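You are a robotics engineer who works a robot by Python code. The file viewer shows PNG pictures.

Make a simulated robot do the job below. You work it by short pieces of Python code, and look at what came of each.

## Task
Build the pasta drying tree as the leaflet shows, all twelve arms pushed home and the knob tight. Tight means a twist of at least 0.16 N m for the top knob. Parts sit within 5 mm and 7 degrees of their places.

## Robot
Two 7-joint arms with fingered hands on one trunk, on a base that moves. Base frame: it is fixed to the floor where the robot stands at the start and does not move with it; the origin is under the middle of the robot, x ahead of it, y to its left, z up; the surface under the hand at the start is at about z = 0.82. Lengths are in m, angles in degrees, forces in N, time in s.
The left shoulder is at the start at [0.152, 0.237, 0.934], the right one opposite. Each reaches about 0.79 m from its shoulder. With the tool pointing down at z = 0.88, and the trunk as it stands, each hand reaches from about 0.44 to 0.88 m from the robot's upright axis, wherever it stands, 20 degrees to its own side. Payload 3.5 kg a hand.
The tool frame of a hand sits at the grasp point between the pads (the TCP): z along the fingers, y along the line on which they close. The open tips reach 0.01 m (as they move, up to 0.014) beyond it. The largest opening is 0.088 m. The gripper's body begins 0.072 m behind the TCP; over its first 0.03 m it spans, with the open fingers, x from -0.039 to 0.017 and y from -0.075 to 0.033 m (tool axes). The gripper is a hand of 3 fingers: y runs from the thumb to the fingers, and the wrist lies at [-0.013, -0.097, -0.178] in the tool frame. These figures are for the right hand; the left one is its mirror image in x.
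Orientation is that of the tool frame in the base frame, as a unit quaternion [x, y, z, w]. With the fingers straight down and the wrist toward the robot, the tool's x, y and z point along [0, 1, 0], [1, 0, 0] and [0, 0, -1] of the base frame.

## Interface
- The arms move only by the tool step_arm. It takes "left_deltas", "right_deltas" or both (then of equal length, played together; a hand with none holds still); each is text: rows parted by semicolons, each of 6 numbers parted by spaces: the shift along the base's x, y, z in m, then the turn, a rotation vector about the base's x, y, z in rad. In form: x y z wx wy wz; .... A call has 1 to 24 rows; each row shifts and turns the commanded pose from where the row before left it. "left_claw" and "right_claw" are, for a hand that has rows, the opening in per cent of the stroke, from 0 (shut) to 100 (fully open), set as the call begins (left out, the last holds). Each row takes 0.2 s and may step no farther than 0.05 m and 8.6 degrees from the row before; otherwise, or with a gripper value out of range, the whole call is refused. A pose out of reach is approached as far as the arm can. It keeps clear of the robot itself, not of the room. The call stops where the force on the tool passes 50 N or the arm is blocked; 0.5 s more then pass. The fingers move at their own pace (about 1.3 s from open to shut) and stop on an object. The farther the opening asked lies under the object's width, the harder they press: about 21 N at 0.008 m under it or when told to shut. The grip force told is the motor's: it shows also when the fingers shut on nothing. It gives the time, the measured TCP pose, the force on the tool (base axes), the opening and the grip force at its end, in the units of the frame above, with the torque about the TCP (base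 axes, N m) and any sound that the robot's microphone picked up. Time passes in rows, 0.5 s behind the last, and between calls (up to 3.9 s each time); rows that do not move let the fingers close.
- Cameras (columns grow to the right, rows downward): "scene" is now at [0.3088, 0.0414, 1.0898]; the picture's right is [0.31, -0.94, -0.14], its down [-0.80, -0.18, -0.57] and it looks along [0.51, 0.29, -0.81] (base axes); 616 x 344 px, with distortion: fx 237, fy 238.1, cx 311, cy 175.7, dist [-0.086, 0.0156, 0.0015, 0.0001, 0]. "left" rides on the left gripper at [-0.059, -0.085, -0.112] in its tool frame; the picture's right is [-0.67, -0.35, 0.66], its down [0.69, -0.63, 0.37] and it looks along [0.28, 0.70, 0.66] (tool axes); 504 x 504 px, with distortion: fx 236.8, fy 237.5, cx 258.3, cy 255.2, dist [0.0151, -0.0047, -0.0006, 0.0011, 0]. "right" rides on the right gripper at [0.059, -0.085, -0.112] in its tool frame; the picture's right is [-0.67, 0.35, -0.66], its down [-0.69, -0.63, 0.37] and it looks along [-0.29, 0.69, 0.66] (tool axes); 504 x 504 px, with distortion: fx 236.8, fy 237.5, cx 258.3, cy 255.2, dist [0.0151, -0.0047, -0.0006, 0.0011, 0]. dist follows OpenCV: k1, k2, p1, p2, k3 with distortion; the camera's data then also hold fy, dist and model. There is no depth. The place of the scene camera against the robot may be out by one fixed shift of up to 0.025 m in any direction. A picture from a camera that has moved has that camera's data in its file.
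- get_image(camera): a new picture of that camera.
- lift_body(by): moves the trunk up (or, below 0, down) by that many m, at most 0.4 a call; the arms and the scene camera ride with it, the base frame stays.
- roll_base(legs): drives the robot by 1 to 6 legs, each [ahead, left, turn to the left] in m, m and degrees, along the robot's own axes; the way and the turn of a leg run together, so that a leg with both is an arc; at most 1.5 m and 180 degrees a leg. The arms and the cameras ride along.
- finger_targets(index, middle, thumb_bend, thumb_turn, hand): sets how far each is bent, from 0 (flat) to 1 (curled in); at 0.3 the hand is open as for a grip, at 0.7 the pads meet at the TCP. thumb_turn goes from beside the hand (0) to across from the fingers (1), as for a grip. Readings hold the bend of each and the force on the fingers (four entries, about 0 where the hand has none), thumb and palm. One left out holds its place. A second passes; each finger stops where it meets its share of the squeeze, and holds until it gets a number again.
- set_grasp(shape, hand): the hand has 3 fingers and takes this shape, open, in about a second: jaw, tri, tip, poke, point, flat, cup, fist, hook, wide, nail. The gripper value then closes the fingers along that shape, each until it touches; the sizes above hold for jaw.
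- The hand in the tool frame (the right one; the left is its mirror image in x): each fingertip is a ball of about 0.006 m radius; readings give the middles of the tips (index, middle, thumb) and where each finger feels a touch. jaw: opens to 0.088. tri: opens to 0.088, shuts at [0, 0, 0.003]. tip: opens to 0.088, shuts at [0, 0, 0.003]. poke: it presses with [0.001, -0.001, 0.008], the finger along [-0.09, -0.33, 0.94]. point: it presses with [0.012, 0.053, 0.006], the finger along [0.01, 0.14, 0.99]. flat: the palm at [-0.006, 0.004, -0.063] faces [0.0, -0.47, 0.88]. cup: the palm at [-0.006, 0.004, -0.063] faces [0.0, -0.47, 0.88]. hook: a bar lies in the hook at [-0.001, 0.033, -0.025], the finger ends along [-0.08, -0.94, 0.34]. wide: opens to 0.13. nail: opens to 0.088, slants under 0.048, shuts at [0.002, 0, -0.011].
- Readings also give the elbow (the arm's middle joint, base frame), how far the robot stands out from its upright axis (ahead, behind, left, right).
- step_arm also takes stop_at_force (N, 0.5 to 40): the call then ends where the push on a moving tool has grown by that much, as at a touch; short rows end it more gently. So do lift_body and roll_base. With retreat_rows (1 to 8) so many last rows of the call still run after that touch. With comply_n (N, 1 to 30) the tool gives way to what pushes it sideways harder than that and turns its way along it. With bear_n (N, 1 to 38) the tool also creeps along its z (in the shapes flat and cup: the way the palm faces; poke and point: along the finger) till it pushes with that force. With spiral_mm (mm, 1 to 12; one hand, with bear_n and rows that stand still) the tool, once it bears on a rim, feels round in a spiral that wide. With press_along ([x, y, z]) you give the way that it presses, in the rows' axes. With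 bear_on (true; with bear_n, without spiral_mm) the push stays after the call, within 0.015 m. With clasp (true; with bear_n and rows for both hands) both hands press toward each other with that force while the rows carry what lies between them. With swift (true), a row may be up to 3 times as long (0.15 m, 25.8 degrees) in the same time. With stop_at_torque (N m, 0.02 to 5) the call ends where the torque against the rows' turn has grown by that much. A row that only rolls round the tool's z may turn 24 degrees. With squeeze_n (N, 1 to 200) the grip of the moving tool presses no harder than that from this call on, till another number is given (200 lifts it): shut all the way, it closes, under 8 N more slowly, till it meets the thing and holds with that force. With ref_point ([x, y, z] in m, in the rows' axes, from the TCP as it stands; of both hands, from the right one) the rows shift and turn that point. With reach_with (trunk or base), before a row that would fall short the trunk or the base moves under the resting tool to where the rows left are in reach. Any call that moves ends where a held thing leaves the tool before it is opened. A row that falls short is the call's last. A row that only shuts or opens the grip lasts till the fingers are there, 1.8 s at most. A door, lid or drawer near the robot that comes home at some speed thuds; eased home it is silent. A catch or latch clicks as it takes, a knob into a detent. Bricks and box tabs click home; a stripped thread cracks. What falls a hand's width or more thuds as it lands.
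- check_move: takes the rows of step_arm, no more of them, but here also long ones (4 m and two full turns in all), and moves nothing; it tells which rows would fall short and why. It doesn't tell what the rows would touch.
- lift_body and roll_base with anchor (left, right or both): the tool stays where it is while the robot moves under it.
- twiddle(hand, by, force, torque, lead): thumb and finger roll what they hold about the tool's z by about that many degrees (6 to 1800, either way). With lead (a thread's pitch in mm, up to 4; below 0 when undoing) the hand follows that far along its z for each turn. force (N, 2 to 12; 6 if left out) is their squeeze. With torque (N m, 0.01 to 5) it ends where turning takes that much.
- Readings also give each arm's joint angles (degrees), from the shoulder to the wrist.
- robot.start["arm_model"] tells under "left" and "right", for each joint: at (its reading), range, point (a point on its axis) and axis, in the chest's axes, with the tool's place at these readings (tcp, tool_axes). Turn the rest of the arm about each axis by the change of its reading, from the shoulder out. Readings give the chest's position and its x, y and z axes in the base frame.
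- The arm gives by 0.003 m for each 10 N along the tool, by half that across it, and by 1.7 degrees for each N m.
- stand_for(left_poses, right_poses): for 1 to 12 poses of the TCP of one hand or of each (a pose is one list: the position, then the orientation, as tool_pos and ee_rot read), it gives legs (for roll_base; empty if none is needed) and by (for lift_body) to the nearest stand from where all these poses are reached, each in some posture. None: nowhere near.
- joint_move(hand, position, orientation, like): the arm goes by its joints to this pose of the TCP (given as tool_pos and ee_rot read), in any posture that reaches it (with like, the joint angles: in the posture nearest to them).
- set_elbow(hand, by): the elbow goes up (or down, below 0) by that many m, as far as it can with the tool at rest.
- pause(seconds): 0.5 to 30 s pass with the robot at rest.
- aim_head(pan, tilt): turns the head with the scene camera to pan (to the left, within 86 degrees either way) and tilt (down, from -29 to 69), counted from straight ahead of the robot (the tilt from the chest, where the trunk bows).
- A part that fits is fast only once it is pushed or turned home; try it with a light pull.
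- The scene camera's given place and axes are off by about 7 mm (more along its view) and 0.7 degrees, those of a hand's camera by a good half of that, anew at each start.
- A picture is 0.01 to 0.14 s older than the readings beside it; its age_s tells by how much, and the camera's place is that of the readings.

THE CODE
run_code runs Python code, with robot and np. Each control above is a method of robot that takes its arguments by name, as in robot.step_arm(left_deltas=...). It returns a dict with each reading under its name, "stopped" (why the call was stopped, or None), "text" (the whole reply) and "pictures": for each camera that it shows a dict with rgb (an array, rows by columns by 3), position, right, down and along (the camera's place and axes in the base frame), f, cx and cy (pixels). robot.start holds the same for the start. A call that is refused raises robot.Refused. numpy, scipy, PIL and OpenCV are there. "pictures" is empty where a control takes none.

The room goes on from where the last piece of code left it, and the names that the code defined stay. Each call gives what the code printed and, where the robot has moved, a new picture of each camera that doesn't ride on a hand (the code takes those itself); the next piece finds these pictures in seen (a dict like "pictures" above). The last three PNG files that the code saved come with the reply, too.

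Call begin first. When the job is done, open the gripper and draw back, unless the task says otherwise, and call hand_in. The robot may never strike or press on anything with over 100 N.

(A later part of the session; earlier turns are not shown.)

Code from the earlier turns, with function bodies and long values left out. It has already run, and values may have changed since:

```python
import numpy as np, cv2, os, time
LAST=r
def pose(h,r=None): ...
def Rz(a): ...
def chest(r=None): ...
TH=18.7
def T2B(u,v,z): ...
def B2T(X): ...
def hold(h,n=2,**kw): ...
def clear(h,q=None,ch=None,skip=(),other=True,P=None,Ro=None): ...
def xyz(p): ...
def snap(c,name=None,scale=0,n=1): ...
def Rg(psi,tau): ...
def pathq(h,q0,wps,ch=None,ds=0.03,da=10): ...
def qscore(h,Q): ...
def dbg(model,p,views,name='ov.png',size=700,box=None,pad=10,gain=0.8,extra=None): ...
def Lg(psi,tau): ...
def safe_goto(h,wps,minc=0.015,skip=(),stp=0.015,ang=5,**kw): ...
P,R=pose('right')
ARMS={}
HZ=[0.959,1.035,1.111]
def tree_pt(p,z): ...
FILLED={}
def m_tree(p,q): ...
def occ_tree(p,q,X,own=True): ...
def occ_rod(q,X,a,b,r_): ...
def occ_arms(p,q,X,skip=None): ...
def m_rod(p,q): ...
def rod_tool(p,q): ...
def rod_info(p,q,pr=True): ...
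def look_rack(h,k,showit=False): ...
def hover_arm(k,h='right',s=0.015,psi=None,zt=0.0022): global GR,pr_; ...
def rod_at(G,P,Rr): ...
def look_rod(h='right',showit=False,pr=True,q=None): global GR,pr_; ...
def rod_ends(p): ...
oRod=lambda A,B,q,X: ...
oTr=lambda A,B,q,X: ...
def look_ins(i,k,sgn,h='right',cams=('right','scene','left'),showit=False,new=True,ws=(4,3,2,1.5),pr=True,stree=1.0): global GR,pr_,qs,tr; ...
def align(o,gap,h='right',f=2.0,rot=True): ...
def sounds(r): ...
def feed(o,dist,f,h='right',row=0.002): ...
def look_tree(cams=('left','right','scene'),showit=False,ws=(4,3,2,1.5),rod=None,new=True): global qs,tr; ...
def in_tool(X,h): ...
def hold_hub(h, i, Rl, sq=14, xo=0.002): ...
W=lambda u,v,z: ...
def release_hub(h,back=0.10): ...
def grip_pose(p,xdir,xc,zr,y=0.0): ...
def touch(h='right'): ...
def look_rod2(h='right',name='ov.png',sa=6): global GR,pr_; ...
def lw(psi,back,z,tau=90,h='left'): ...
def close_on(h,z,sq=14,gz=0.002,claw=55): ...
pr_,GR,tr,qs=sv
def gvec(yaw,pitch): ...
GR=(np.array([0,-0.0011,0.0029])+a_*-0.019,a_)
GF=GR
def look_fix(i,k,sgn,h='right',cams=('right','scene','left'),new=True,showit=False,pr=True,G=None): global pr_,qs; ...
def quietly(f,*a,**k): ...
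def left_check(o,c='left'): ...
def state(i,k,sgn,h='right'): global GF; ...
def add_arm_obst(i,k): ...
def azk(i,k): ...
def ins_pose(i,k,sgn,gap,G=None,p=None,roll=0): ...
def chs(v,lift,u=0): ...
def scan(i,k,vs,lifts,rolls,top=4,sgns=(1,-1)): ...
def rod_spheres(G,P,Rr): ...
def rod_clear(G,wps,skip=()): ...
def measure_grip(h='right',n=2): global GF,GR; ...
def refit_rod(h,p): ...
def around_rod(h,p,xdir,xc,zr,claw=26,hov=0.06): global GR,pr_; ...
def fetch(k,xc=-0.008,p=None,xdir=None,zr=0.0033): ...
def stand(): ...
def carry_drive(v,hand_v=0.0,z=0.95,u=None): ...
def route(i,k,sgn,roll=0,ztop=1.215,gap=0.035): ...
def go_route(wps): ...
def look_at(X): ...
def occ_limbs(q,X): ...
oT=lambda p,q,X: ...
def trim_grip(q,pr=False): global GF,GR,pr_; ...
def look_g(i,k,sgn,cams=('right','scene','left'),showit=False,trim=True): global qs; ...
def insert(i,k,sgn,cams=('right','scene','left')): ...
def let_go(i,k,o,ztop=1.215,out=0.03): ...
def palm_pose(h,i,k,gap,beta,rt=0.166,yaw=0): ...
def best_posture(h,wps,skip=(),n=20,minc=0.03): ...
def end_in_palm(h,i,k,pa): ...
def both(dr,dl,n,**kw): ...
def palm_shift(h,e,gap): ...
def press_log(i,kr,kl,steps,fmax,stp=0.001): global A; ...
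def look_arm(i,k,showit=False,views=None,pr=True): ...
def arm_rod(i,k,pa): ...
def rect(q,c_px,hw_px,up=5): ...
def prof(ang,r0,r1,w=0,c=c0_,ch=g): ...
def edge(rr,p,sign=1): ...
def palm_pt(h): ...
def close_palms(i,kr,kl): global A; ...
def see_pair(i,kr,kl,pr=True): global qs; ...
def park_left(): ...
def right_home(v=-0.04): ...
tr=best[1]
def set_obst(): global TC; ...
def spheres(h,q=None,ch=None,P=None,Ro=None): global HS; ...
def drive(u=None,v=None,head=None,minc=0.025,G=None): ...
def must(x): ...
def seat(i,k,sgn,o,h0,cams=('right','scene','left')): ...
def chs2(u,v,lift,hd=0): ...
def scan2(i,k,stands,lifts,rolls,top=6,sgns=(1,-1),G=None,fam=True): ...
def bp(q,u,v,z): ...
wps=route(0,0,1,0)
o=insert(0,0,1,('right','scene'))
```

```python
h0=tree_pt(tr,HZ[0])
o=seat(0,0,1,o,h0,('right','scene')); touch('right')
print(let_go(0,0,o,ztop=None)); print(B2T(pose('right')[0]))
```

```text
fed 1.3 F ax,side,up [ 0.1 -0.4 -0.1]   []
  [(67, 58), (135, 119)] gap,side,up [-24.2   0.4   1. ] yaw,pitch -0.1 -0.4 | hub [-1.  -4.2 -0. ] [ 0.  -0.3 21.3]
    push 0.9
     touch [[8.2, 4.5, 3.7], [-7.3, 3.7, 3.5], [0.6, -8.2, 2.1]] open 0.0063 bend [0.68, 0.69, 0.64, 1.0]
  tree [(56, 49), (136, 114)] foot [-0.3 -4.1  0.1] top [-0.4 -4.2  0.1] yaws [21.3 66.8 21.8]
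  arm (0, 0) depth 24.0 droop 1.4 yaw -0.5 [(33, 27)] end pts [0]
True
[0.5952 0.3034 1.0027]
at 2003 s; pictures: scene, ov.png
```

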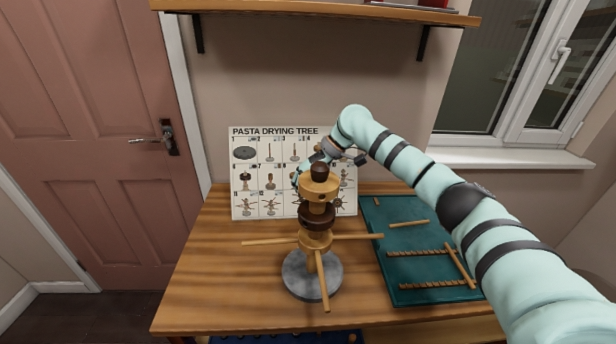

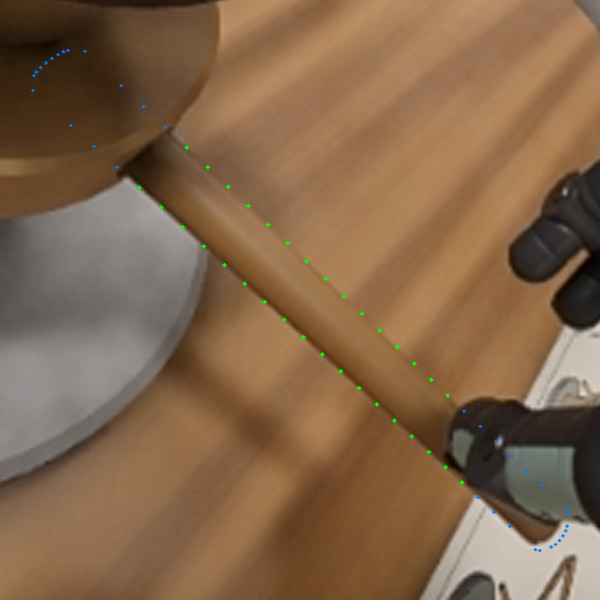

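```python
P,Rr=pose('right')
must(safe_goto('right',[(T2B(0.60,0.29,1.03),Rr),(T2B(0.58,0.20,1.04),Rg(100,0))],minc=0.015,stp=0.02)); hold('right',2)
look_tree(cams=('right','scene'))
for k in (1,2,3): look_arm(0,k)
look_arm(0,0,True); set_obst()
ST=[(0,0.05,0),(0,0.15,0),(0,0.3,0),(0,0.45,0),(0,0.6,0),(-0.045,0.15,20),(-0.045,0.35,20),(-0.045,0.5,20),(-0.045,0.35,-20),(-0.045,0.55,-20),(-0.045,0.7,-20)]
scan2(1,0,ST,[0.215,0.3],[-20,0,20],top=10)
```

```text
path 20 (0.046, 'h3') [60, 64, -31, 66, 144, -111, -31]
  tree [(144, 129), (136, 120)] foot [ 0.  -3.9 -0.1] top [-0.5 -4.4 -0.1] yaws [21.3 67.1 21.7]
  arm (0, 1) depth 25.2 droop 1.5 yaw 0.8 [(0, 0), (49, 37)] end pts [0, 9]
  arm (0, 2) depth 26.1 droop 1.2 yaw 1.1 [(42, 42), (49, 39)] end pts [10, 9]
  arm (0, 3) depth 24.0 droop 1.6 yaw -1.4 [(37, 34), (52, 33)] end pts [0, 10]
  arm (0, 0) depth 23.0 droop 2.1 yaw -0.4 [(20, 15), (0, 0)] end pts [0, 0]
1 0 48
      49 sgn -1 roll 20 stand (0, 0.6, 0) lift 0.3 [74, 55, -67, 88, 101, -104, 122] (0.012, 'h3')
      46 sgn -1 roll 20 stand (0, 0.6, 0) lift 0.215 [86, 60, -70, 89, 114, -111, 124] (0.012, 'h3')
      41 sgn -1 roll -20 stand (-0.045, 0.7, -20) lift 0.215 [76, 29, -55, 77, 50, -104, 109] (0.033, 'h3')
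      35 sgn -1 roll -20 stand (-0.045, 0.7, -20) lift 0.3 [82, 30, -82, 71, 53, -88, 122] (0.033, 'h3')
      35 sgn -1 roll 20 stand (0, 0.45, 0) lift 0.3 [83, 35, -72, 79, 104, -110, 137] (0.012, 'h3')
      35 sgn -1 roll 20 stand (-0.045, 0.5, 20) lift 0.3 [68, 69, -64, 95, 104, -106, 137] (0.012, 'h3')
      34 sgn -1 roll 0 stand (0, 0.6, 0) lift 0.215 [107, 61, -102, 103, 99, -95, 138] (0.018, 'h3')
      34 sgn -1 roll 0 stand (0, 0.6, 0) lift 0.3 [62, 50, -54, 100, 81, -124, 138] (0.018, 'h3')
      33 sgn -1 roll 20 stand (0, 0.45, 0) lift 0.215 [95, 39, -76, 80, 117, -113, 139] (0.012, 'h3')
      33 sgn -1 roll 20 stand (-0.045, 0.5, 20) lift 0.215 [80, 74, -68, 96, 117, -114, 139] (0.012, 'h3')
at 2006 s; pictures: scene, ov.png
```

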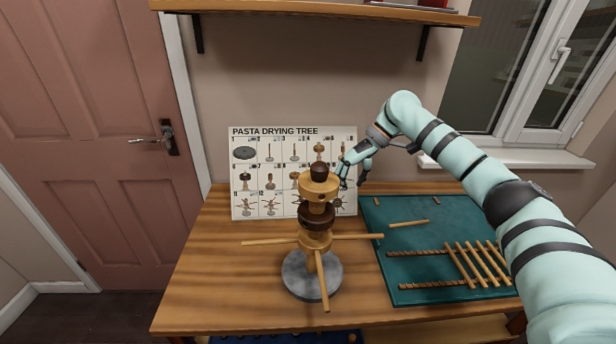

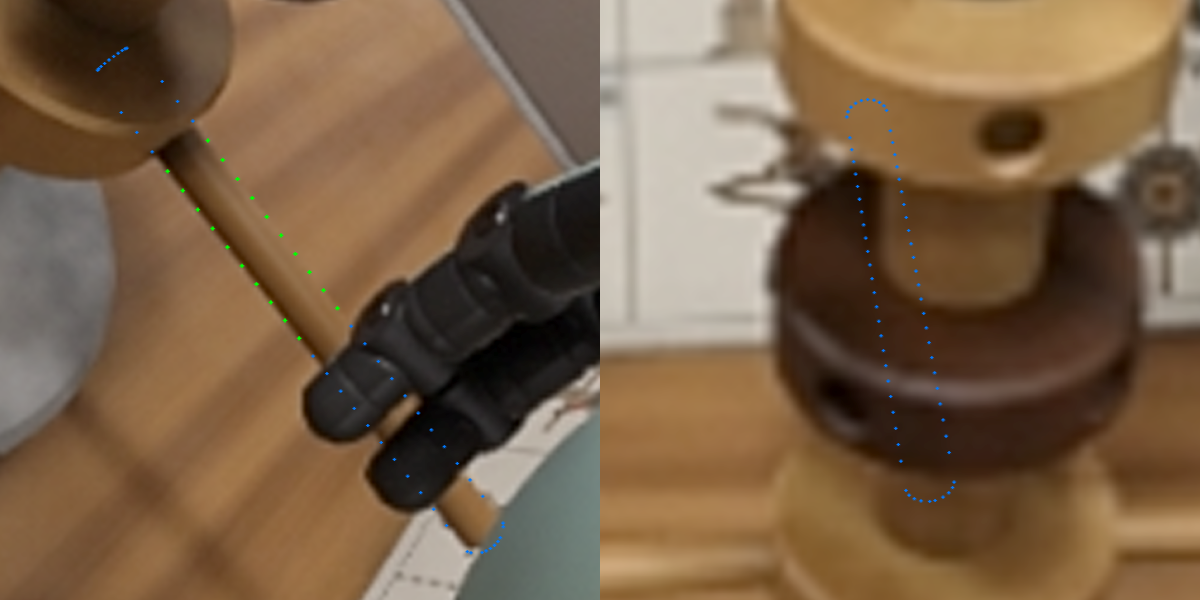

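```python
def rel(a,l,z):
    x_,y_,hd=LAST['robot x, y, heading']; return np.array([x_,y_,0])+Rz(hd).apply([a,l,z])
hd=LAST['robot x, y, heading'][2]-TH
P,Rr=pose('left'); 
for (a,l,z,psi,tau) in [(0.15,0.6,0.9,70,60),(0.1,0.6,0.8,80,45),(0.15,0.5,0.7,60,30),(0.1,0.5,0.65,60,10),(0.1,0.7,0.95,85,75),(0.15,0.7,0.95,75,75),(0.15,0.65,0.85,70,70)]:
    Q=pathq('left',LAST['left_joint angles'],[(P,Rr),(rel(a,l,z),Lg(psi+hd,tau))])
    if Q is None: print((a,l,z),'none'); continue
    S=spheres('left',Q[-1]); X=Rz(-hd-TH).apply(S[:,:3]-rel(0,0,0))
    print((a,l,z,psi,tau),round(qscore('left',Q)),Q[-1].round(),'ahead',(X[:,0]+S[:,3]).max().round(3),'left',(X[:,1]+S[:,3]).max().round(3),'back',(X[:,0]-S[:,3]).min().round(3))
```

```text
(0.15, 0.6, 0.9, 70, 60) 29 [-37. 108. -60. 108.  80.  93.  48.] ahead 0.177 left 0.67 back -0.089
(0.1, 0.6, 0.8, 80, 45) 30 [-36.  95. -57. 104.  98.  77.  34.] ahead 0.119 left 0.667 back -0.105
(0.15, 0.5, 0.7, 60, 30) 34 [-26.  79. -53. 103. 109.  56.  -0.] ahead 0.186 left 0.59 back -0.097
(0.1, 0.5, 0.65, 60, 10) 34 [-21.  74. -59. 102. 129.  61. -30.] ahead 0.137 left 0.582 back -0.095
(0.1, 0.7, 0.95, 85, 75) 27 [-39. 104. -65.  93.  83. 107.  66.] ahead 0.114 left 0.766 back -0.138
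(0.15, 0.7, 0.95, 75, 75) 30 [-36. 104. -61.  87.  77. 100.  71.] ahead 0.173 left 0.77 back -0.099
(0.15, 0.65, 0.85, 70, 70) 33 [-33.  89. -54.  81.  70.  87.  64.] ahead 0.177 left 0.721 back -0.1
at 2006 s; pictures: none, as the robot has not moved
```

```python
must(safe_goto('left',[(rel(0.15,0.6,0.9),Lg(70+hd,60))],minc=0.03,stp=0.025,stop_at_force=None) if False else safe_goto('left',[(rel(0.15,0.6,0.9),Lg(70+hd,60))],minc=0.03,stp=0.025))
must(safe_goto('right',[(T2B(0.55,0.10,1.04),Rg(100,0))],minc=0.015,stp=0.02)); hold('right',2)
look_tree(cams=('right','scene')); look_arm(0,0,True)
drive(head=TH); drive(u=0,v=0.13)
P,Rr=pose('right'); print(B2T(P),LAST['right_joint angles'])
```

```text
path 29 (0.325, 'table') [-37, 108, -60, 108, 80, 93, 48]
path 11 (0.047, 'h2') [47, 77, -25, 70, 153, -114, -37]
  tree [(165, 151), (136, 118)] foot [-0.2 -3.9  0.1] top [-0.3 -4.2  0.1] yaws [21.3 67.1 21.8]
  arm (0, 0) depth 24.0 droop 2.4 yaw 0.4 [(8, 6), (0, 0)] end pts [0, 0]
  drive clearance (0.077, 'arm03')
robot T [-0.044   0.3482] head 19.7 trunk [-0.267, 0.188] out [0.525, 0.26, 0.67, 0.593]
  stop None []
  drive clearance (0.168, 'arm03')
robot T [0.0034 0.128 ] head 19.4 trunk [-0.267, 0.188] out [0.525, 0.265, 0.67, 0.593]
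  stop None []
[ 0.4778 -0.3028  1.042 ] [47.1, 78.1, -26.4, 71.7, 154.0, -112.3, -38.1]
at 2019 s; pictures: scene, ov.png
```

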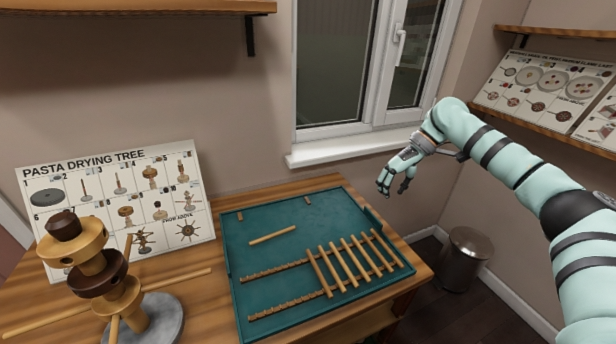

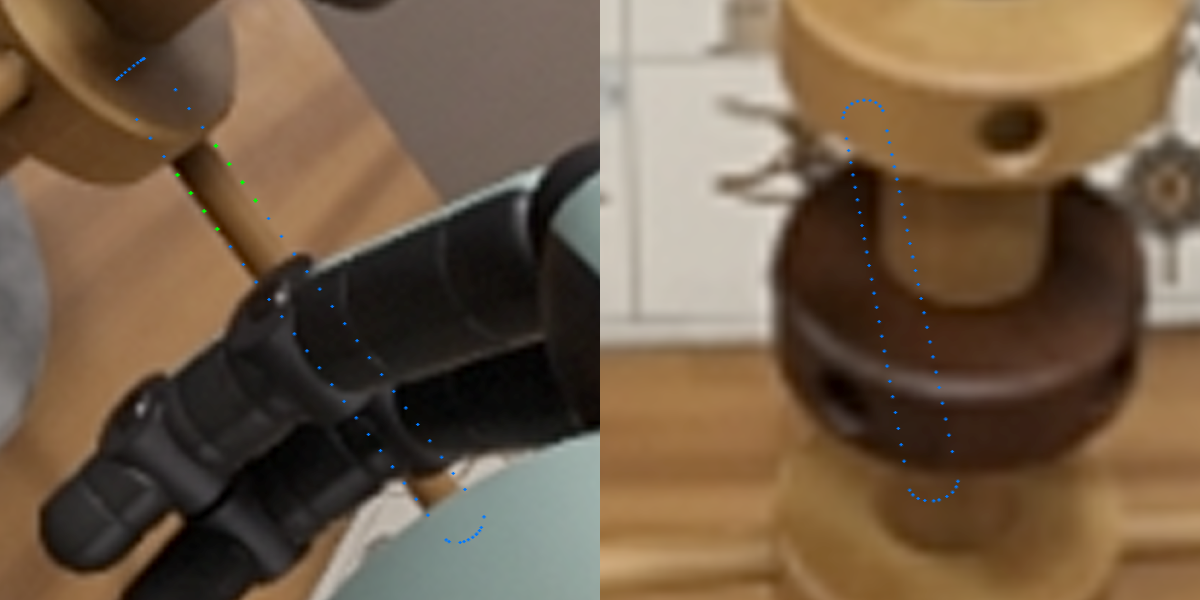

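```python
def rodv(k): return B2T(xyz(ARMS[k]))[1]
must(safe_goto('right',[(T2B(0.465,rodv(5),0.97),Rg(89,0))],minc=0.015,stp=0.025)); look_at(tree_pt(tr,1.0)+W(0,-0.1,0))
look_tree(cams=('right','scene'),ws=(6,4,3,2,1.5)); look_arm(0,0,True)
print(fetch(5))
```

```text
path 10 (0.11, 'rack') [46, 63, -33, 95, 132, -94, -28]
  tree [(185, 167), (141, 117)] foot [-0.1 -4.2 -0.3] top [-0.3 -3.9 -0.3] yaws [21.3 66.8 21.6]
  arm (0, 0) depth 24.4 droop 1.9 yaw -0.4 [(47, 43), (22, 18)] end pts [7, 10]
   y,z [ 2.2 26.1] [(41, 39)] zw 0.8423   y,z [-0.6  1.7] [(42, 40)] zw 0.8436   y,z [-1.1  3.6] [(43, 41)] zw 0.8438
     touch [[7.0, 5.0, 3.5], [-7.2, 4.5, 2.9], [0.1, -6.6, 3.5]] open 0.0071 bend [0.66, 0.67, 0.65, 1.0]
  closed F [ 0.15  0.01 -0.33] [4.6, 4.5, 0.1, 0.0, 9.0, 0.0]
  rod: centre x -9.6 at x=0 y,z [-1.2  3.2] yaw,pitch [-1.7  1.1] [(40, 40)] tips [[7.1, 9.0, 4.3], [-7.3, 9.5, 2.4], [-0.4, -10.3, 2.6]] [4.1, 4.7] 8.9
     touch [[6.7, 4.6, 4.5], [-6.8, 4.5, 3.0], [0.3, -6.9, 2.7]] open 0.0058 bend [0.67, 0.68, 0.66, 1.0]
True
at 2036 s; pictures: scene, ov.png
```

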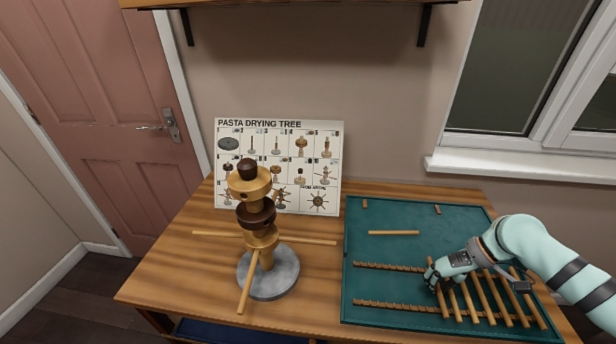

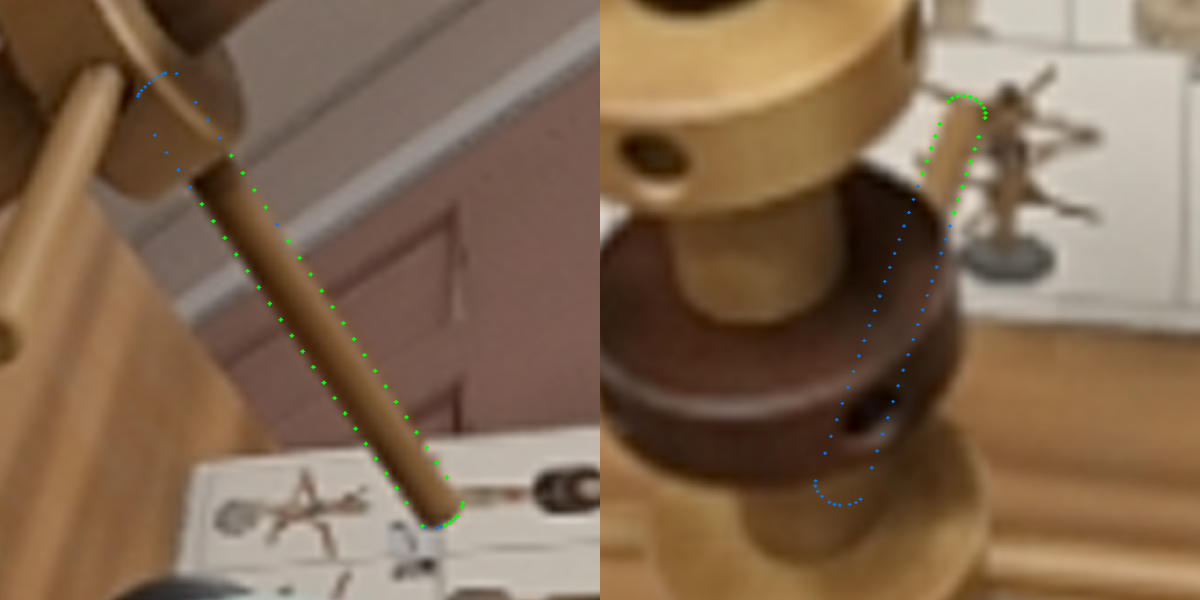

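```python
P,Rr=pose('right'); must(safe_goto('right',[(np.r_[P[:2],0.97],Rr)],minc=0.005,skip=('rack','table'),stp=0.015)); measure_grip()
def sim_cycle(i,k,sgn,roll,vst,zc,uc=None,turn=None,pr=True):
    # turn at the present stand, drive along v, go down
    P,Rr=pose('right'); Pa,Ra=ins_pose(i,k,sgn,0.035,GF,roll=roll); Pb,_=ins_pose(i,k,sgn,-0.026,GF,roll=roll); dv=vst-stand()[1]; sh=W(0,dv,0)
    Pc=np.r_[Pa[:2],zc]
    if uc is not None: Pc=T2B(uc[0],uc[1],zc)
    rv=(Ra*Rr.inv()).as_rotvec(); Rm=R.from_rotvec(rv*0.5)*Rr if turn is None else turn
    w1=[((P+Pc-sh)/2,Rm),(Pc-sh,Ra)]; w2=[(np.r_[Pa[:2],zc],Ra),(Pa,Ra)]
    Q1=pathq('right',LAST['right_joint angles'],[(P,Rr)]+w1)
    if Q1 is None: print(roll,vst,zc,'turn none'); return
    c0=chest(); cl1=min(clear('right',q_) for q_ in Q1); cld=min(clear('right',Q1[-1],(c0[0]+sh*s,c0[1])) for s in np.linspace(0,1,25))
    ch=(c0[0]+sh,c0[1]); Q2=pathq('right',Q1[-1],[(Pc,Ra)]+w2+[(Pb,Ra)],ch)
    if Q2 is None: print(roll,vst,zc,'down none'); return
    print(roll,vst,zc,uc,'turn',round(qscore('right',Q1)),cl1,Q1[-1].round().astype(int).tolist(),'drive',cld,'down',round(qscore('right',Q2)),min(clear('right',q_,ch) for q_ in Q2),Q2[-1].round().astype(int).tolist(),rod_clear(GF,[(Pc-sh,Ra),(Pc,Ra)]+w2))
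    return w1,w2
for roll in (0,10):
    for zc in (1.12,1.2):
        for uc in (None,(0.5,0.45)): sim_cycle(1,0,-1,roll,0.6,zc,uc)
```

```text
path 32 (0.153, 'handleL') [46, 63, -33, 96, 132, -93, -28]
  rod: centre x -9.6 at x=0 y,z [-1.3  3. ] yaw,pitch [-1.7  1. ] [(42, 41)] tips [[7.1, 9.0, 4.3], [-7.3, 9.5, 2.4], [-0.4, -10.3, 2.6]] [4.2, 4.7] 8.9
0 0.6 1.12 None turn 31 (0.112, 'rack') [95, 50, -68, 86, 107, -128, 141] drive (0.023, 'h3') down 28 (0.019, 'h3') [82, 60, -68, 103, 98, -121, 144] (0.008, 'h3')
0 0.6 1.12 (0.5, 0.45) turn 8 (0.112, 'rack') [103, 54, -77, 107, 122, -133, 164] drive (-0.012, 'h3') down 8 (0.018, 'knobtop') [82, 59, -68, 103, 98, -122, 144] (-0.013, 'h3')
0 0.6 1.2 None turn 32 (0.112, 'rack') [107, 51, -72, 79, 116, -130, 137] drive (0.06, 'knobtop') down 28 (0.019, 'h3') [87, 61, -74, 103, 98, -117, 144] (0.032, 'h2')
0 0.6 1.2 (0.5, 0.45) turn 14 (0.112, 'rack') [116, 56, -80, 101, 132, -133, 158] drive (0.034, 'knobtop') down 14 (0.019, 'h3') [86, 61, -73, 103, 98, -117, 144] (0.032, 'h2')
10 0.6 1.12 None turn 32 (0.112, 'rack') [98, 51, -71, 79, 114, -122, 133] drive (0.025, 'h3') down 37 (0.015, 'h3') [86, 61, -71, 97, 105, -113, 135] (0.008, 'h3')
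10 0.6 1.12 (0.5, 0.45) turn 18 (0.112, 'rack') [103, 56, -77, 102, 126, -125, 154] drive (-0.012, 'knobtop') down 18 (0.015, 'h3') [85, 61, -70, 97, 105, -114, 135] (-0.013, 'h3')
10 0.6 1.2 None turn 32 (0.112, 'rack') [109, 50, -75, 71, 124, -126, 130] drive (0.066, 'knobtop') down 38 (0.015, 'h3') [89, 62, -76, 97, 106, -110, 134] (0.032, 'h2')
10 0.6 1.2 (0.5, 0.45) turn 22 (0.112, 'rack') [116, 57, -81, 95, 136, -128, 150] drive (0.038, 'knobtop') down 22 (0.015, 'h3') [88, 62, -74, 97, 105, -110, 134] (0.032, 'h2')
at 2038 s; pictures: scene
```

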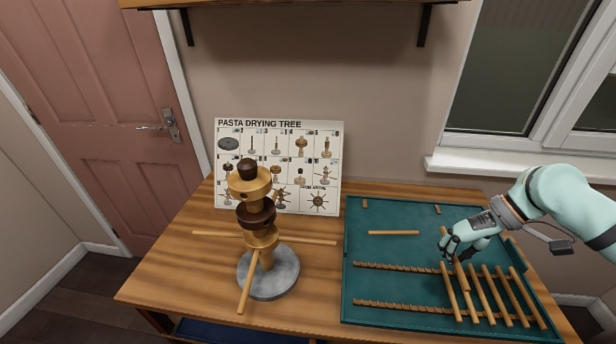

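```python
w1,w2=sim_cycle(1,0,-1,10,0.6,1.2)
must(go_route(w1)); print(LAST['right_joint angles']); touch('right')
drive(u=0,v=0.6,head=TH,G=GF); look_at(tree_pt(tr,1.03)); measure_grip()
for _ in range(2): look_tree(cams=('right','scene'),ws=(6,4,3,2,1.5))
set_obst()
```

```text
10 0.6 1.2 None turn 32 (0.112, 'rack') [109, 50, -75, 71, 124, -126, 130] drive (0.066, 'knobtop') down 38 (0.015, 'h3') [89, 62, -76, 97, 106, -110, 134] (0.032, 'h2')
[109.8, 51.6, -76.2, 73.1, 125.3, -126.0, 130.2]
     touch [[7.4, 5.5, 3.8], [-6.8, 5.3, 3.0], [-0.7, -6.8, 3.1]] open 0.0058 bend [0.67, 0.68, 0.66, 1.0]
  drive clearance (0.042, 'knobtop')
robot T [0.0009 0.6073] head 18.5 trunk [-0.267, 0.188] out [0.629, 0.265, 0.672, 0.411]
  stop None ['right_touch: [[0.0068, 0.0049, 0.0039], [-0.0071, 0.0047, 0.0035], [0.0003, -0.0062, 0.0027]]']
  rod: centre x -9.9 at x=0 y,z [-2.2  1.9] yaw,pitch [-2.1  1.1] [(40, 34)] tips [[6.2, 8.6, 3.9], [-7.3, 9.5, 2.4], [-1.3, -10.9, 1.8]] [4.1, 4.8] 8.9
  tree [(66, 60), (151, 131)] foot [-0.4 -4.   0.2] top [-1.5 -3.7  0.2] yaws [21.3 66.5 21.9]
  tree [(67, 60), (151, 130)] foot [-0.5 -4.   0.2] top [-1.6 -3.8  0.1] yaws [21.3 66.4 22.2]
at 2056 s; pictures: scene
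```

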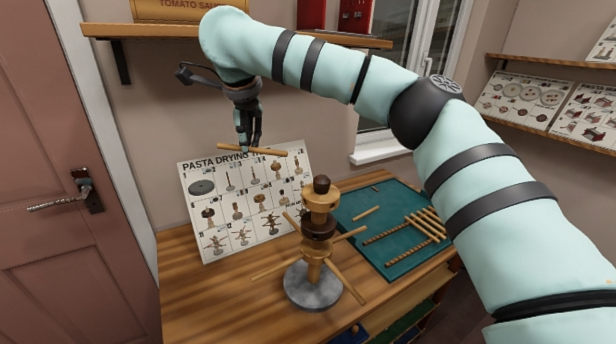

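```python
for j in range(2): measure_grip(); touch('right')
q=snap('right'); dbg(m_rod,pr_,[q],size=800)
```

```text
rod: centre x -9.9 at x=0 y,z [-2.5  1.6] yaw,pitch [-2.3  0.8] [(41, 33)] tips [[6.2, 8.6, 3.9], [-7.3, 9.5, 2.4], [-1.3, -10.9, 1.8]] [4.1, 4.8] 8.9
     touch [[7.4, 5.3, 3.7], [-7.2, 5.1, 3.3], [0.2, -7.2, 3.2]] open 0.0058 bend [0.67, 0.68, 0.66, 1.0]
  rod: centre x -9.9 at x=0 y,z [-2.5  1.5] yaw,pitch [-2.3  0.8] [(41, 34)] tips [[6.2, 8.6, 3.9], [-7.3, 9.5, 2.4], [-1.3, -10.9, 1.8]] [4.1, 4.8] 8.9
     touch [[7.4, 5.3, 3.7], [-7.2, 5.1, 3.3], [0.2, -7.2, 3.2]] open 0.0058 bend [0.67, 0.68, 0.66, 1.0]
at 2056 s; pictures: ov.png
```

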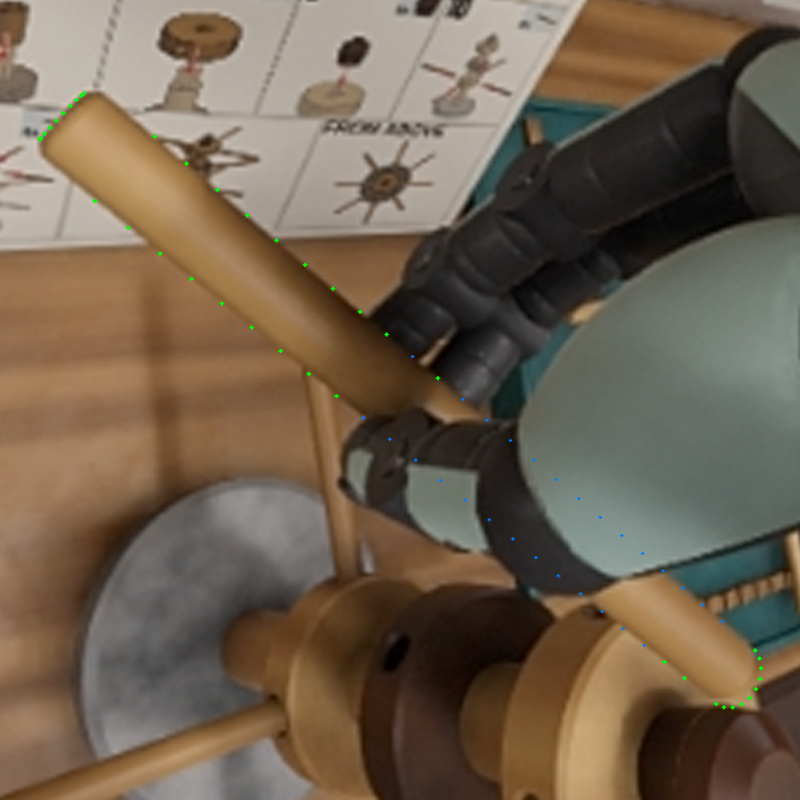

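```python
def setG(xc,y,z,yaw,pitch):
    global GF,GR
    a=np.array([1,np.radians(yaw),np.radians(pitch)]); a/=np.linalg.norm(a); GF=GR=(np.array([0,y,z])*1e-3+a*xc*1e-3,a)
print(GF); setG(-9.6,-1.3,3.0,-1.7,1.0); print(GF)
Pa,Ra=ins_pose(1,0,-1,0.035,GF,roll=10); P,Rr=pose('right')
wps=[(np.r_[Pa[:2],1.2],Ra),(Pa,Ra)]; print(rod_clear(GF,[(P,Rr)]+wps))
must(safe_goto('right',wps,minc=0.02,stp=0.015)); hold('right',2)
G0=GF; measure_grip(); 
o=look_g(1,0,-1,('right','scene'),showit=True,trim=False); touch('right')
```

```text
(array([-0.0099, -0.0021,  0.0014]), array([ 0.9991, -0.0406,  0.0136]))
(array([-0.0096, -0.001 ,  0.0028]), array([ 0.9994, -0.0297,  0.0174]))
(0.032, 'h2')
path 38 (0.034, 'knobtop') [92, 50, -77, 82, 105, -109, 131]
  rod: centre x -9.8 at x=0 y,z [-1.7  2.7] yaw,pitch [-2.7  0.6] [(39, 38)] tips [[6.2, 8.6, 3.9], [-7.3, 9.5, 2.4], [-1.1, -11.1, 2.0]] [4.1, 4.8] 8.9
  [(88, 64), (131, 116)] gap,side,up [35.8 -2.8  0.8] yaw,pitch 0.8 0.3 | hub [-1.  -4.1  0.1] [ 0.1 -0.  66.3]
     touch [[7.3, 4.8, 4.0], [-6.5, 4.9, 3.0], [-0.7, -7.2, 2.4]] open 0.0058 bend [0.67, 0.68, 0.66, 1.0]
at 2060 s; pictures: scene, ov.png
```

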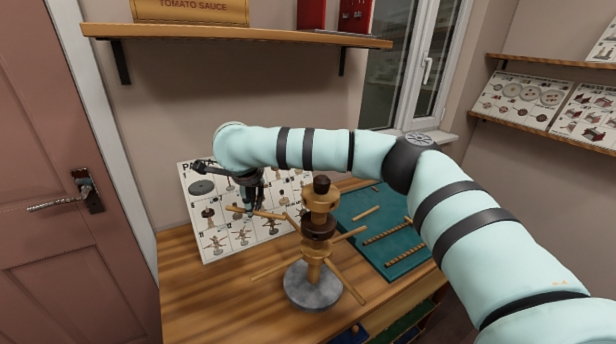

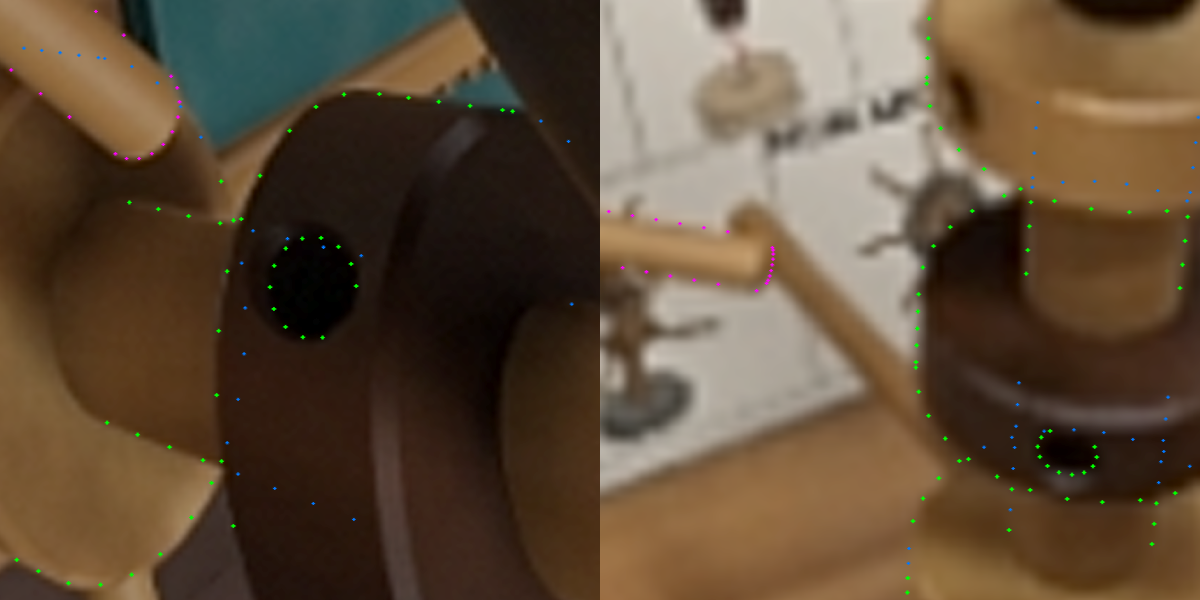

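```python
o=insert(1,0,-1,('right','scene')); touch('right')
if o:
    h0=tree_pt(tr,HZ[1]); o=seat(1,0,-1,o,h0,('right','scene'))
```

```text
[(88, 64), (133, 119)] gap,side,up [35.8 -2.5  0.8] yaw,pitch 1.0 0.3 | hub [-0.9 -4.1  0.1] [ 0.1 -0.  66.1]
  [(63, 49), (137, 123)] gap,side,up [10.7  0.6 -1.1] yaw,pitch 0.3 0.2 | hub [-1.1 -4.   0.1] [ 0.1 -0.1 65.9]
  [(58, 48), (136, 121)] gap,side,up [ 4.3  0.  -0.1] yaw,pitch 0.5 0.2 | hub [-1.2 -4.2  0.1] [ 0.1  0.  65.8]
   grip [-9.8 -1.2  2.7] [-2.6  0.7]
  [(57, 49), (138, 123)] gap,side,up [ 3.5  0.6 -0.6] yaw,pitch 0.7 0.2 | hub [-1.2 -4.2  0.2] [ 0.1 -0.  65.5]
  [(54, 45), (135, 123)] gap,side,up [ 3.1 -0.   0.1] yaw,pitch 0.5 0.2 | hub [-1.2 -4.2  0.2] [ 0.1  0.  65.7]
  fed 0.8 F ax,side,up [0.1 0.2 0.3]   []
  [(55, 44), (138, 125)] gap,side,up [ 1.  -0.5  0.2] yaw,pitch 0.3 0.2 | hub [-1.1 -4.1  0.1] [ 0.1 -0.  65.9]
  fed 3.9 F ax,side,up [-0.2 -0.   0.7]   []
  [(57, 50), (138, 122)] gap,side,up [-2.2 -0.2  1.3] yaw,pitch 0.2 0.3 | hub [-1.2 -4.2  0.1] [ 0.1 -0.  66. ]
  fed 3.6 F ax,side,up [ 0.2 -0.5  0.3]   []
  [(58, 46), (140, 127)] gap,side,up [-5.3 -0.4  1. ] yaw,pitch 0.5 0.2 | hub [-1.1 -4.2  0.2] [ 0.1 -0.  65.8]
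  fed 6.5 F ax,side,up [0.1 0.2 0.2]   []
  [(60, 52), (140, 124)] gap,side,up [-12.7  -0.8   0.5] yaw,pitch 0.5 0.3 | hub [-1.  -4.1  0.2] [ 0.   0.  65.7]
  fed 5.6 F ax,side,up [-0.5 -0.  -0.1]   []
  [(56, 49), (140, 130)] gap,side,up [-18.8  -0.6  -0. ] yaw,pitch 0.5 0.2 | hub [-1.  -4.   0.2] [ 0.1 -0.1 65.7]
  fed 4.5 F ax,side,up [-0.1  0.3  0. ]   []
  [(58, 47), (139, 122)] gap,side,up [-22.8   0.    0.4] yaw,pitch 0.7 0.2 | hub [-1.1 -4.2  0.2] [ 0.1 -0.  65.6]
     touch [[6.7, 5.5, 4.3], [-7.3, 4.9, 2.6], [-1.1, -6.3, 3.0]] open 0.0058 bend [0.67, 0.67, 0.66, 1.0]
  fed 0.4 F ax,side,up [ 0.1 -0.  -0. ]   []
  [(61, 48), (139, 125)] gap,side,up [-23.2  -0.4   1.1] yaw,pitch 0.6 0.2 | hub [-1.1 -4.2  0.2] [ 0.1 -0.  65.6]
    push -0.0
  fed 2.5 F ax,side,up [ 0.5 -0.3  0. ]   []
  [(60, 44), (140, 126)] gap,side,up [-23.7  -0.5   1. ] yaw,pitch 0.6 -0.1 | hub [-1.3 -5.   0.3] [ 0.4 -0.  65.7]
    push 0.8
  fed 0.4 F ax,side,up [ 0.2 -0.3 -0.2]   []
  [(59, 48), (137, 124)] gap,side,up [-23.7  -0.1   0.2] yaw,pitch 0.5 -0.4 | hub [-2.4 -5.5  0.3] [ 0.7 -0.2 65.8]
    push 1.8
at 2078 s; pictures: scene, ov.png
```

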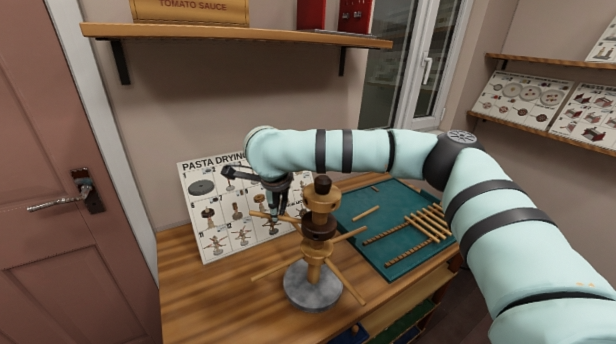

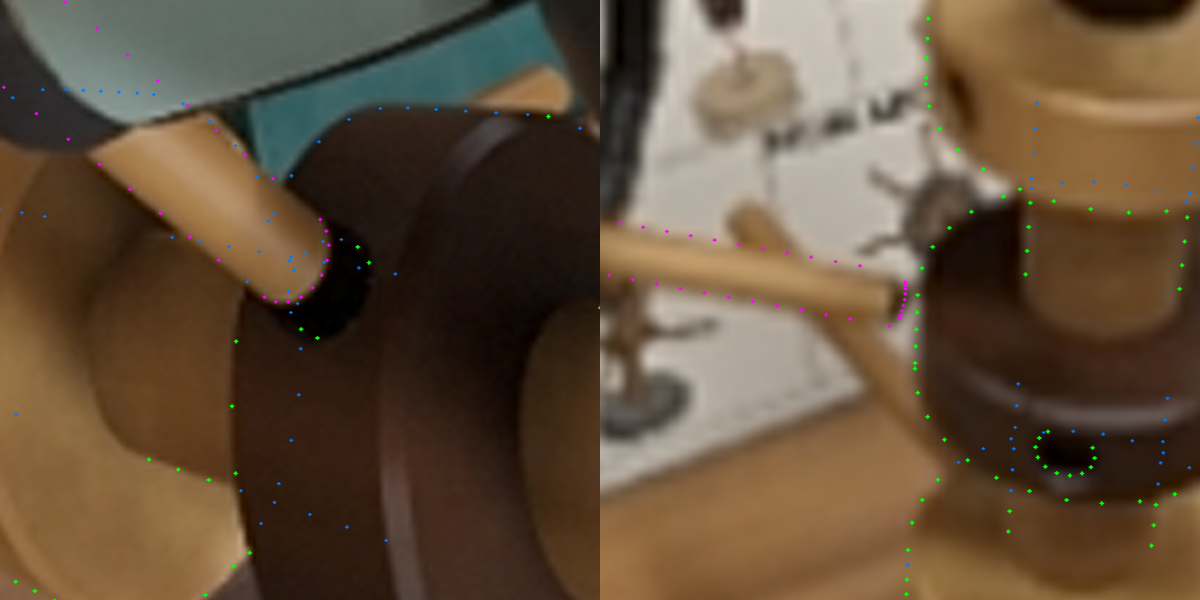

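```python
must(let_go(1,0,o,ztop=1.21)); hold('right',2)
look_tree(cams=('right','scene'))
for ik_ in FILLED: look_arm(*ik_)
print(B2T(pose('right')[0]),LAST['right_joint angles'])
```

```text
tree [(74, 58), (150, 124)] foot [-1.  -3.8 -0. ] top [-1.  -4.2 -0. ] yaws [21.3 65.6 21.8]
  arm (1, 0) depth 23.3 droop 0.2 yaw 1.2 [(25, 24)] end pts [10]
path 37 (0.046, 'arm10') [110, 55, -76, 75, 126, -127, 130]
  tree [(56, 49), (150, 123)] foot [-0.3 -3.7  0.2] top [-1.6 -3.7  0.2] yaws [21.3 65.5 22.2]
  arm (0, 3) depth 24.8 droop 1.7 yaw -1.1 [(0, 0), (48, 34)] end pts [0, 10]
  arm (0, 1) depth 25.3 droop 0.1 yaw -1.5 [(50, 45), (48, 36)] end pts [10, 8]
  arm (0, 2) depth 23.1 droop 1.8 yaw 0.5 [(45, 39), (52, 38)] end pts [10, 10]
  arm (0, 0) depth 26.4 droop 2.0 yaw -0.2 [(50, 31), (25, 22)] end pts [10, 9]
  arm (1, 0) depth 25.5 droop 2.1 yaw 0.7 [(48, 40), (50, 34)] end pts [10, 10]
[0.5744 0.3849 1.2108] [110.6, 56.3, -77.1, 76.5, 127.0, -126.2, 130.0]
at 2087 s; pictures: scene, ov.png
```

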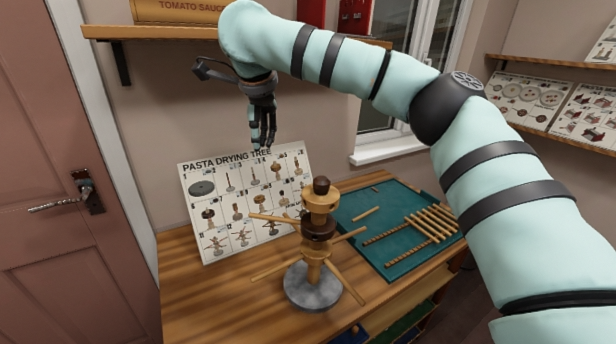

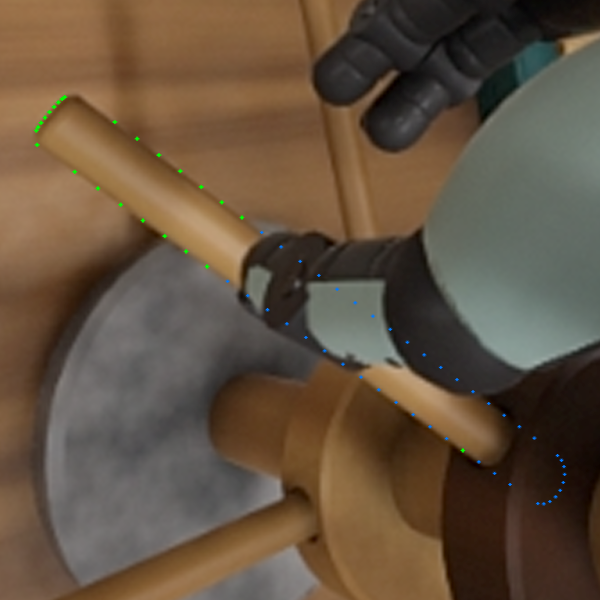

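```python
set_obst()
drive(u=0,v=0.09,head=TH)
def to_rack(k,z=0.97):
    P,Rr=pose('right'); Pt,Rt=T2B(0.465,rodv(k),z),Rg(89,0); Rm=R.from_rotvec((Rt*Rr.inv()).as_rotvec()*0.5)*Rr
    return safe_goto('right',[((P+Pt)/2,Rm),(Pt,Rt)],minc=0.02,stp=0.025)
must(to_rack(6)); look_at(tree_pt(tr,1.0)+W(0,-0.1,0))
print(fetch(6))
ST=[(0,0.09,0),(0,0.2,0),(0,0.3,0),(0,0.45,0)]
for k in (3,1,2): scan2(1,k,ST,[0.215],[-20,0,20],top=5)
```

```text
drive clearance (0.064, 'knobtop')
robot T [0.0016 0.0927] head 18.9 trunk [-0.269, 0.186] out [0.617, 0.265, 0.671, 0.433]
  stop None []
path 31 (0.11, 'rack') [49, 65, -37, 96, 133, -90, -30]
   y,z [ 3.6 26.9] [(41, 41)] zw 0.8436   y,z [-1.9  2.8] [(42, 42)] zw 0.8425   y,z [-1.1  3.7] [(42, 41)] zw 0.8432
     touch [[7.7, 4.3, 4.0], [-6.6, 5.2, 2.3], [0.9, -6.6, 3.0]] open 0.0059 bend [0.66, 0.67, 0.66, 1.0]
  closed F [-0.68  1.67 -0.07] [5.2, 4.3, 0.0, 0.0, 9.1, 0.0]
  rod: centre x -8.8 at x=0 y,z [-1.2  3.8] yaw,pitch [-2.8  1.8] [(44, 44)] tips [[8.0, 8.4, 3.5], [-6.7, 9.0, 2.9], [0.6, -11.1, 2.8]] [4.6, 4.6] 9.3
     touch [[8.2, 4.2, 4.5], [-7.1, 4.6, 2.6], [0.2, -6.4, 2.8]] open 0.0061 bend [0.66, 0.67, 0.67, 1.0]
True
1 3 317
      51 sgn 1 roll 0 stand (0, 0.2, 0) lift 0.215 [82, 31, -59, 86, 89, -79, 46] (0.02, 'h3')
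      51 sgn 1 roll 0 stand (0, 0.3, 0) lift 0.215 [72, 44, -49, 96, 93, -83, 39] (0.02, 'h3')
      50 sgn 1 roll -20 stand (0, 0.2, 0) lift 0.215 [67, 34, -49, 100, 64, -64, 45] (0.021, 'h3')
      49 sgn 1 roll -20 stand (0, 0.3, 0) lift 0.215 [60, 49, -44, 107, 74, -58, 34] (0.021, 'h3')
      49 sgn 1 roll -20 stand (0, 0.45, 0) lift 0.215 [46, 68, -33, 105, 101, -51, 4] (0.021, 'h3')
1 1 137
      44 sgn -1 roll 20 stand (0, 0.3, 0) lift 0.215 [92, 27, -67, 96, 110, -100, 72] (0.013, 'h3')
      43 sgn -1 roll 0 stand (0, 0.3, 0) lift 0.215 [80, 32, -59, 114, 85, -93, 76] (0.019, 'h3')
      35 sgn -1 roll 20 stand (0, 0.45, 0) lift 0.215 [82, 53, -61, 115, 114, -99, 63] (0.013, 'h3')
      30 sgn -1 roll 0 stand (0, 0.2, 0) lift 0.215 [86, 14, -61, 96, 81, -94, 77] (0.019, 'h3')
      28 sgn -1 roll -20 stand (0, 0.2, 0) lift 0.215 [69, 14, -56, 111, 52, -89, 75] (0.034, 'h3')
1 2 227
      25 sgn -1 roll 20 stand (0, 0.09, 0) lift 0.215 [95, 6, -61, 65, 132, -111, -23] (0.013, 'h3')
      21 sgn -1 roll 20 stand (0, 0.2, 0) lift 0.215 [87, 26, -60, 89, 136, -113, -19] (0.013, 'h3')
      20 sgn 1 roll 20 stand (0, 0.45, 0) lift 0.215 [79, 70, -62, 121, 122, -122, 152] (0.013, 'knobtop')
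      19 sgn -1 roll 0 stand (0, 0.09, 0) lift 0.215 [88, 8, -55, 61, 141, -107, -34] (0.018, 'h3')
      16 sgn -1 roll -20 stand (0, 0.09, 0) lift 0.215 [73, -7, -14, 53, 134, -138, -22] (0.034, 'h3')
at 2118 s; pictures: scene
```

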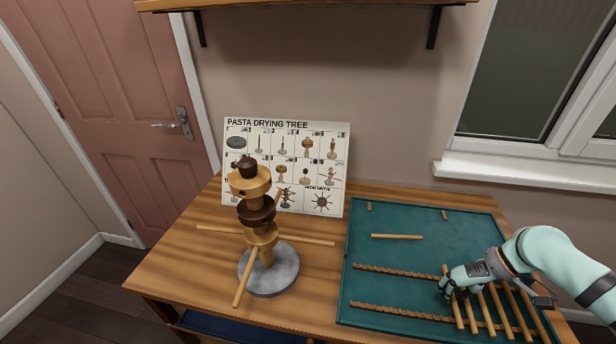

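```python
def lift_rod():
    P,Rr=pose('right'); must(safe_goto('right',[(np.r_[P[:2],0.97],Rr)],minc=0.005,skip=('rack','table'),stp=0.015)); measure_grip(); touch('right')
lift_rod()
for vst in (0.3,0.36):
  for zc in (1.1,1.2):
    for uc in (None,(0.42,0.1),(0.3,0.3)): sim_cycle(1,1,-1,0,vst,zc,uc)
```

```text
path 32 (0.184, 'handleL') [48, 65, -37, 97, 132, -88, -30]
  rod: centre x -8.8 at x=0 y,z [-1.4  3.6] yaw,pitch [-3.   1.7] [(41, 39)] tips [[8.0, 8.4, 3.5], [-6.7, 9.0, 2.9], [0.6, -11.1, 2.8]] [4.6, 4.7] 9.2
     touch [[7.6, 4.2, 4.2], [-6.8, 5.1, 2.7], [-0.1, -6.8, 3.4]] open 0.0061 bend [0.66, 0.67, 0.67, 1.0]
0 0.3 1.1 None turn 32 (0.047, 'h3') [97, 29, -64, 115, 94, -94, 92] drive (0.022, 'h3') down 42 (0.019, 'h3') [85, 35, -66, 115, 84, -86, 81] (0.011, 'h3')
0 0.3 1.1 (0.42, 0.1) turn 27 (0.111, 'rack') [62, 83, -38, 126, 113, -75, 38] drive (0.11, 'h3') down 21 (-0.002, 'h3') [85, 35, -65, 115, 84, -87, 81] (0.001, 'h3')
0 0.3 1.1 (0.3, 0.3) turn 4 (0.111, 'rack') [93, 48, -60, 141, 100, -96, 102] drive (0.087, 'h3') down 4 (0.019, 'h3') [84, 35, -65, 115, 84, -87, 81] (0.031, 'h3')
0 0.3 1.2 None turn 32 (0.081, 'knobtop') [112, 34, -62, 108, 111, -92, 87] drive (0.061, 'knobtop') down 42 (0.019, 'h3') [90, 37, -71, 115, 84, -80, 81] (0.032, 'h2')
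0 0.3 1.2 (0.42, 0.1) turn 32 (0.111, 'rack') [79, 84, -40, 118, 131, -88, 41] drive (0.134, 'h3') down 33 (0.019, 'h3') [89, 37, -70, 115, 84, -81, 81] (0.032, 'h2')
0 0.3 1.2 (0.3, 0.3) turn 13 (0.111, 'rack') [110, 55, -56, 133, 119, -92, 94] drive (0.116, 'h3') down 17 (0.019, 'h3') [89, 37, -71, 115, 84, -81, 81] (0.032, 'h2')
0 0.36 1.1 None turn 26 (0.093, 'h3') [92, 40, -61, 124, 96, -93, 90] drive (0.022, 'h3') down 27 (0.019, 'h3') [80, 46, -62, 122, 86, -85, 76] (0.011, 'h3')
0 0.36 1.1 (0.42, 0.1) turn 32 (0.111, 'rack') [51, 93, -31, 122, 121, -70, 22] drive (0.11, 'h3') down 18 (-0.002, 'h3') [79, 45, -61, 122, 86, -86, 76] (0.001, 'h3')
0 0.36 1.1 turn none
0 0.36 1.2 None turn 31 (0.111, 'rack') [108, 45, -60, 117, 113, -92, 85] drive (0.061, 'knobtop') down 27 (0.019, 'h3') [84, 48, -67, 122, 85, -80, 76] (0.032, 'h2')
0 0.36 1.2 (0.42, 0.1) turn 27 (0.111, 'rack') [70, 92, -33, 114, 137, -87, 28] drive (0.134, 'h3') down 27 (0.019, 'h3') [82, 47, -65, 122, 85, -82, 76] (0.032, 'h2')
0 0.36 1.2 (0.3, 0.3) turn 8 (0.111, 'rack') [103, 68, -50, 138, 125, -90, 85] drive (0.116, 'h3') down 9 (0.019, 'h3') [83, 47, -66, 122, 85, -81, 76] (0.032, 'h2')
at 2120 s; pictures: scene
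```

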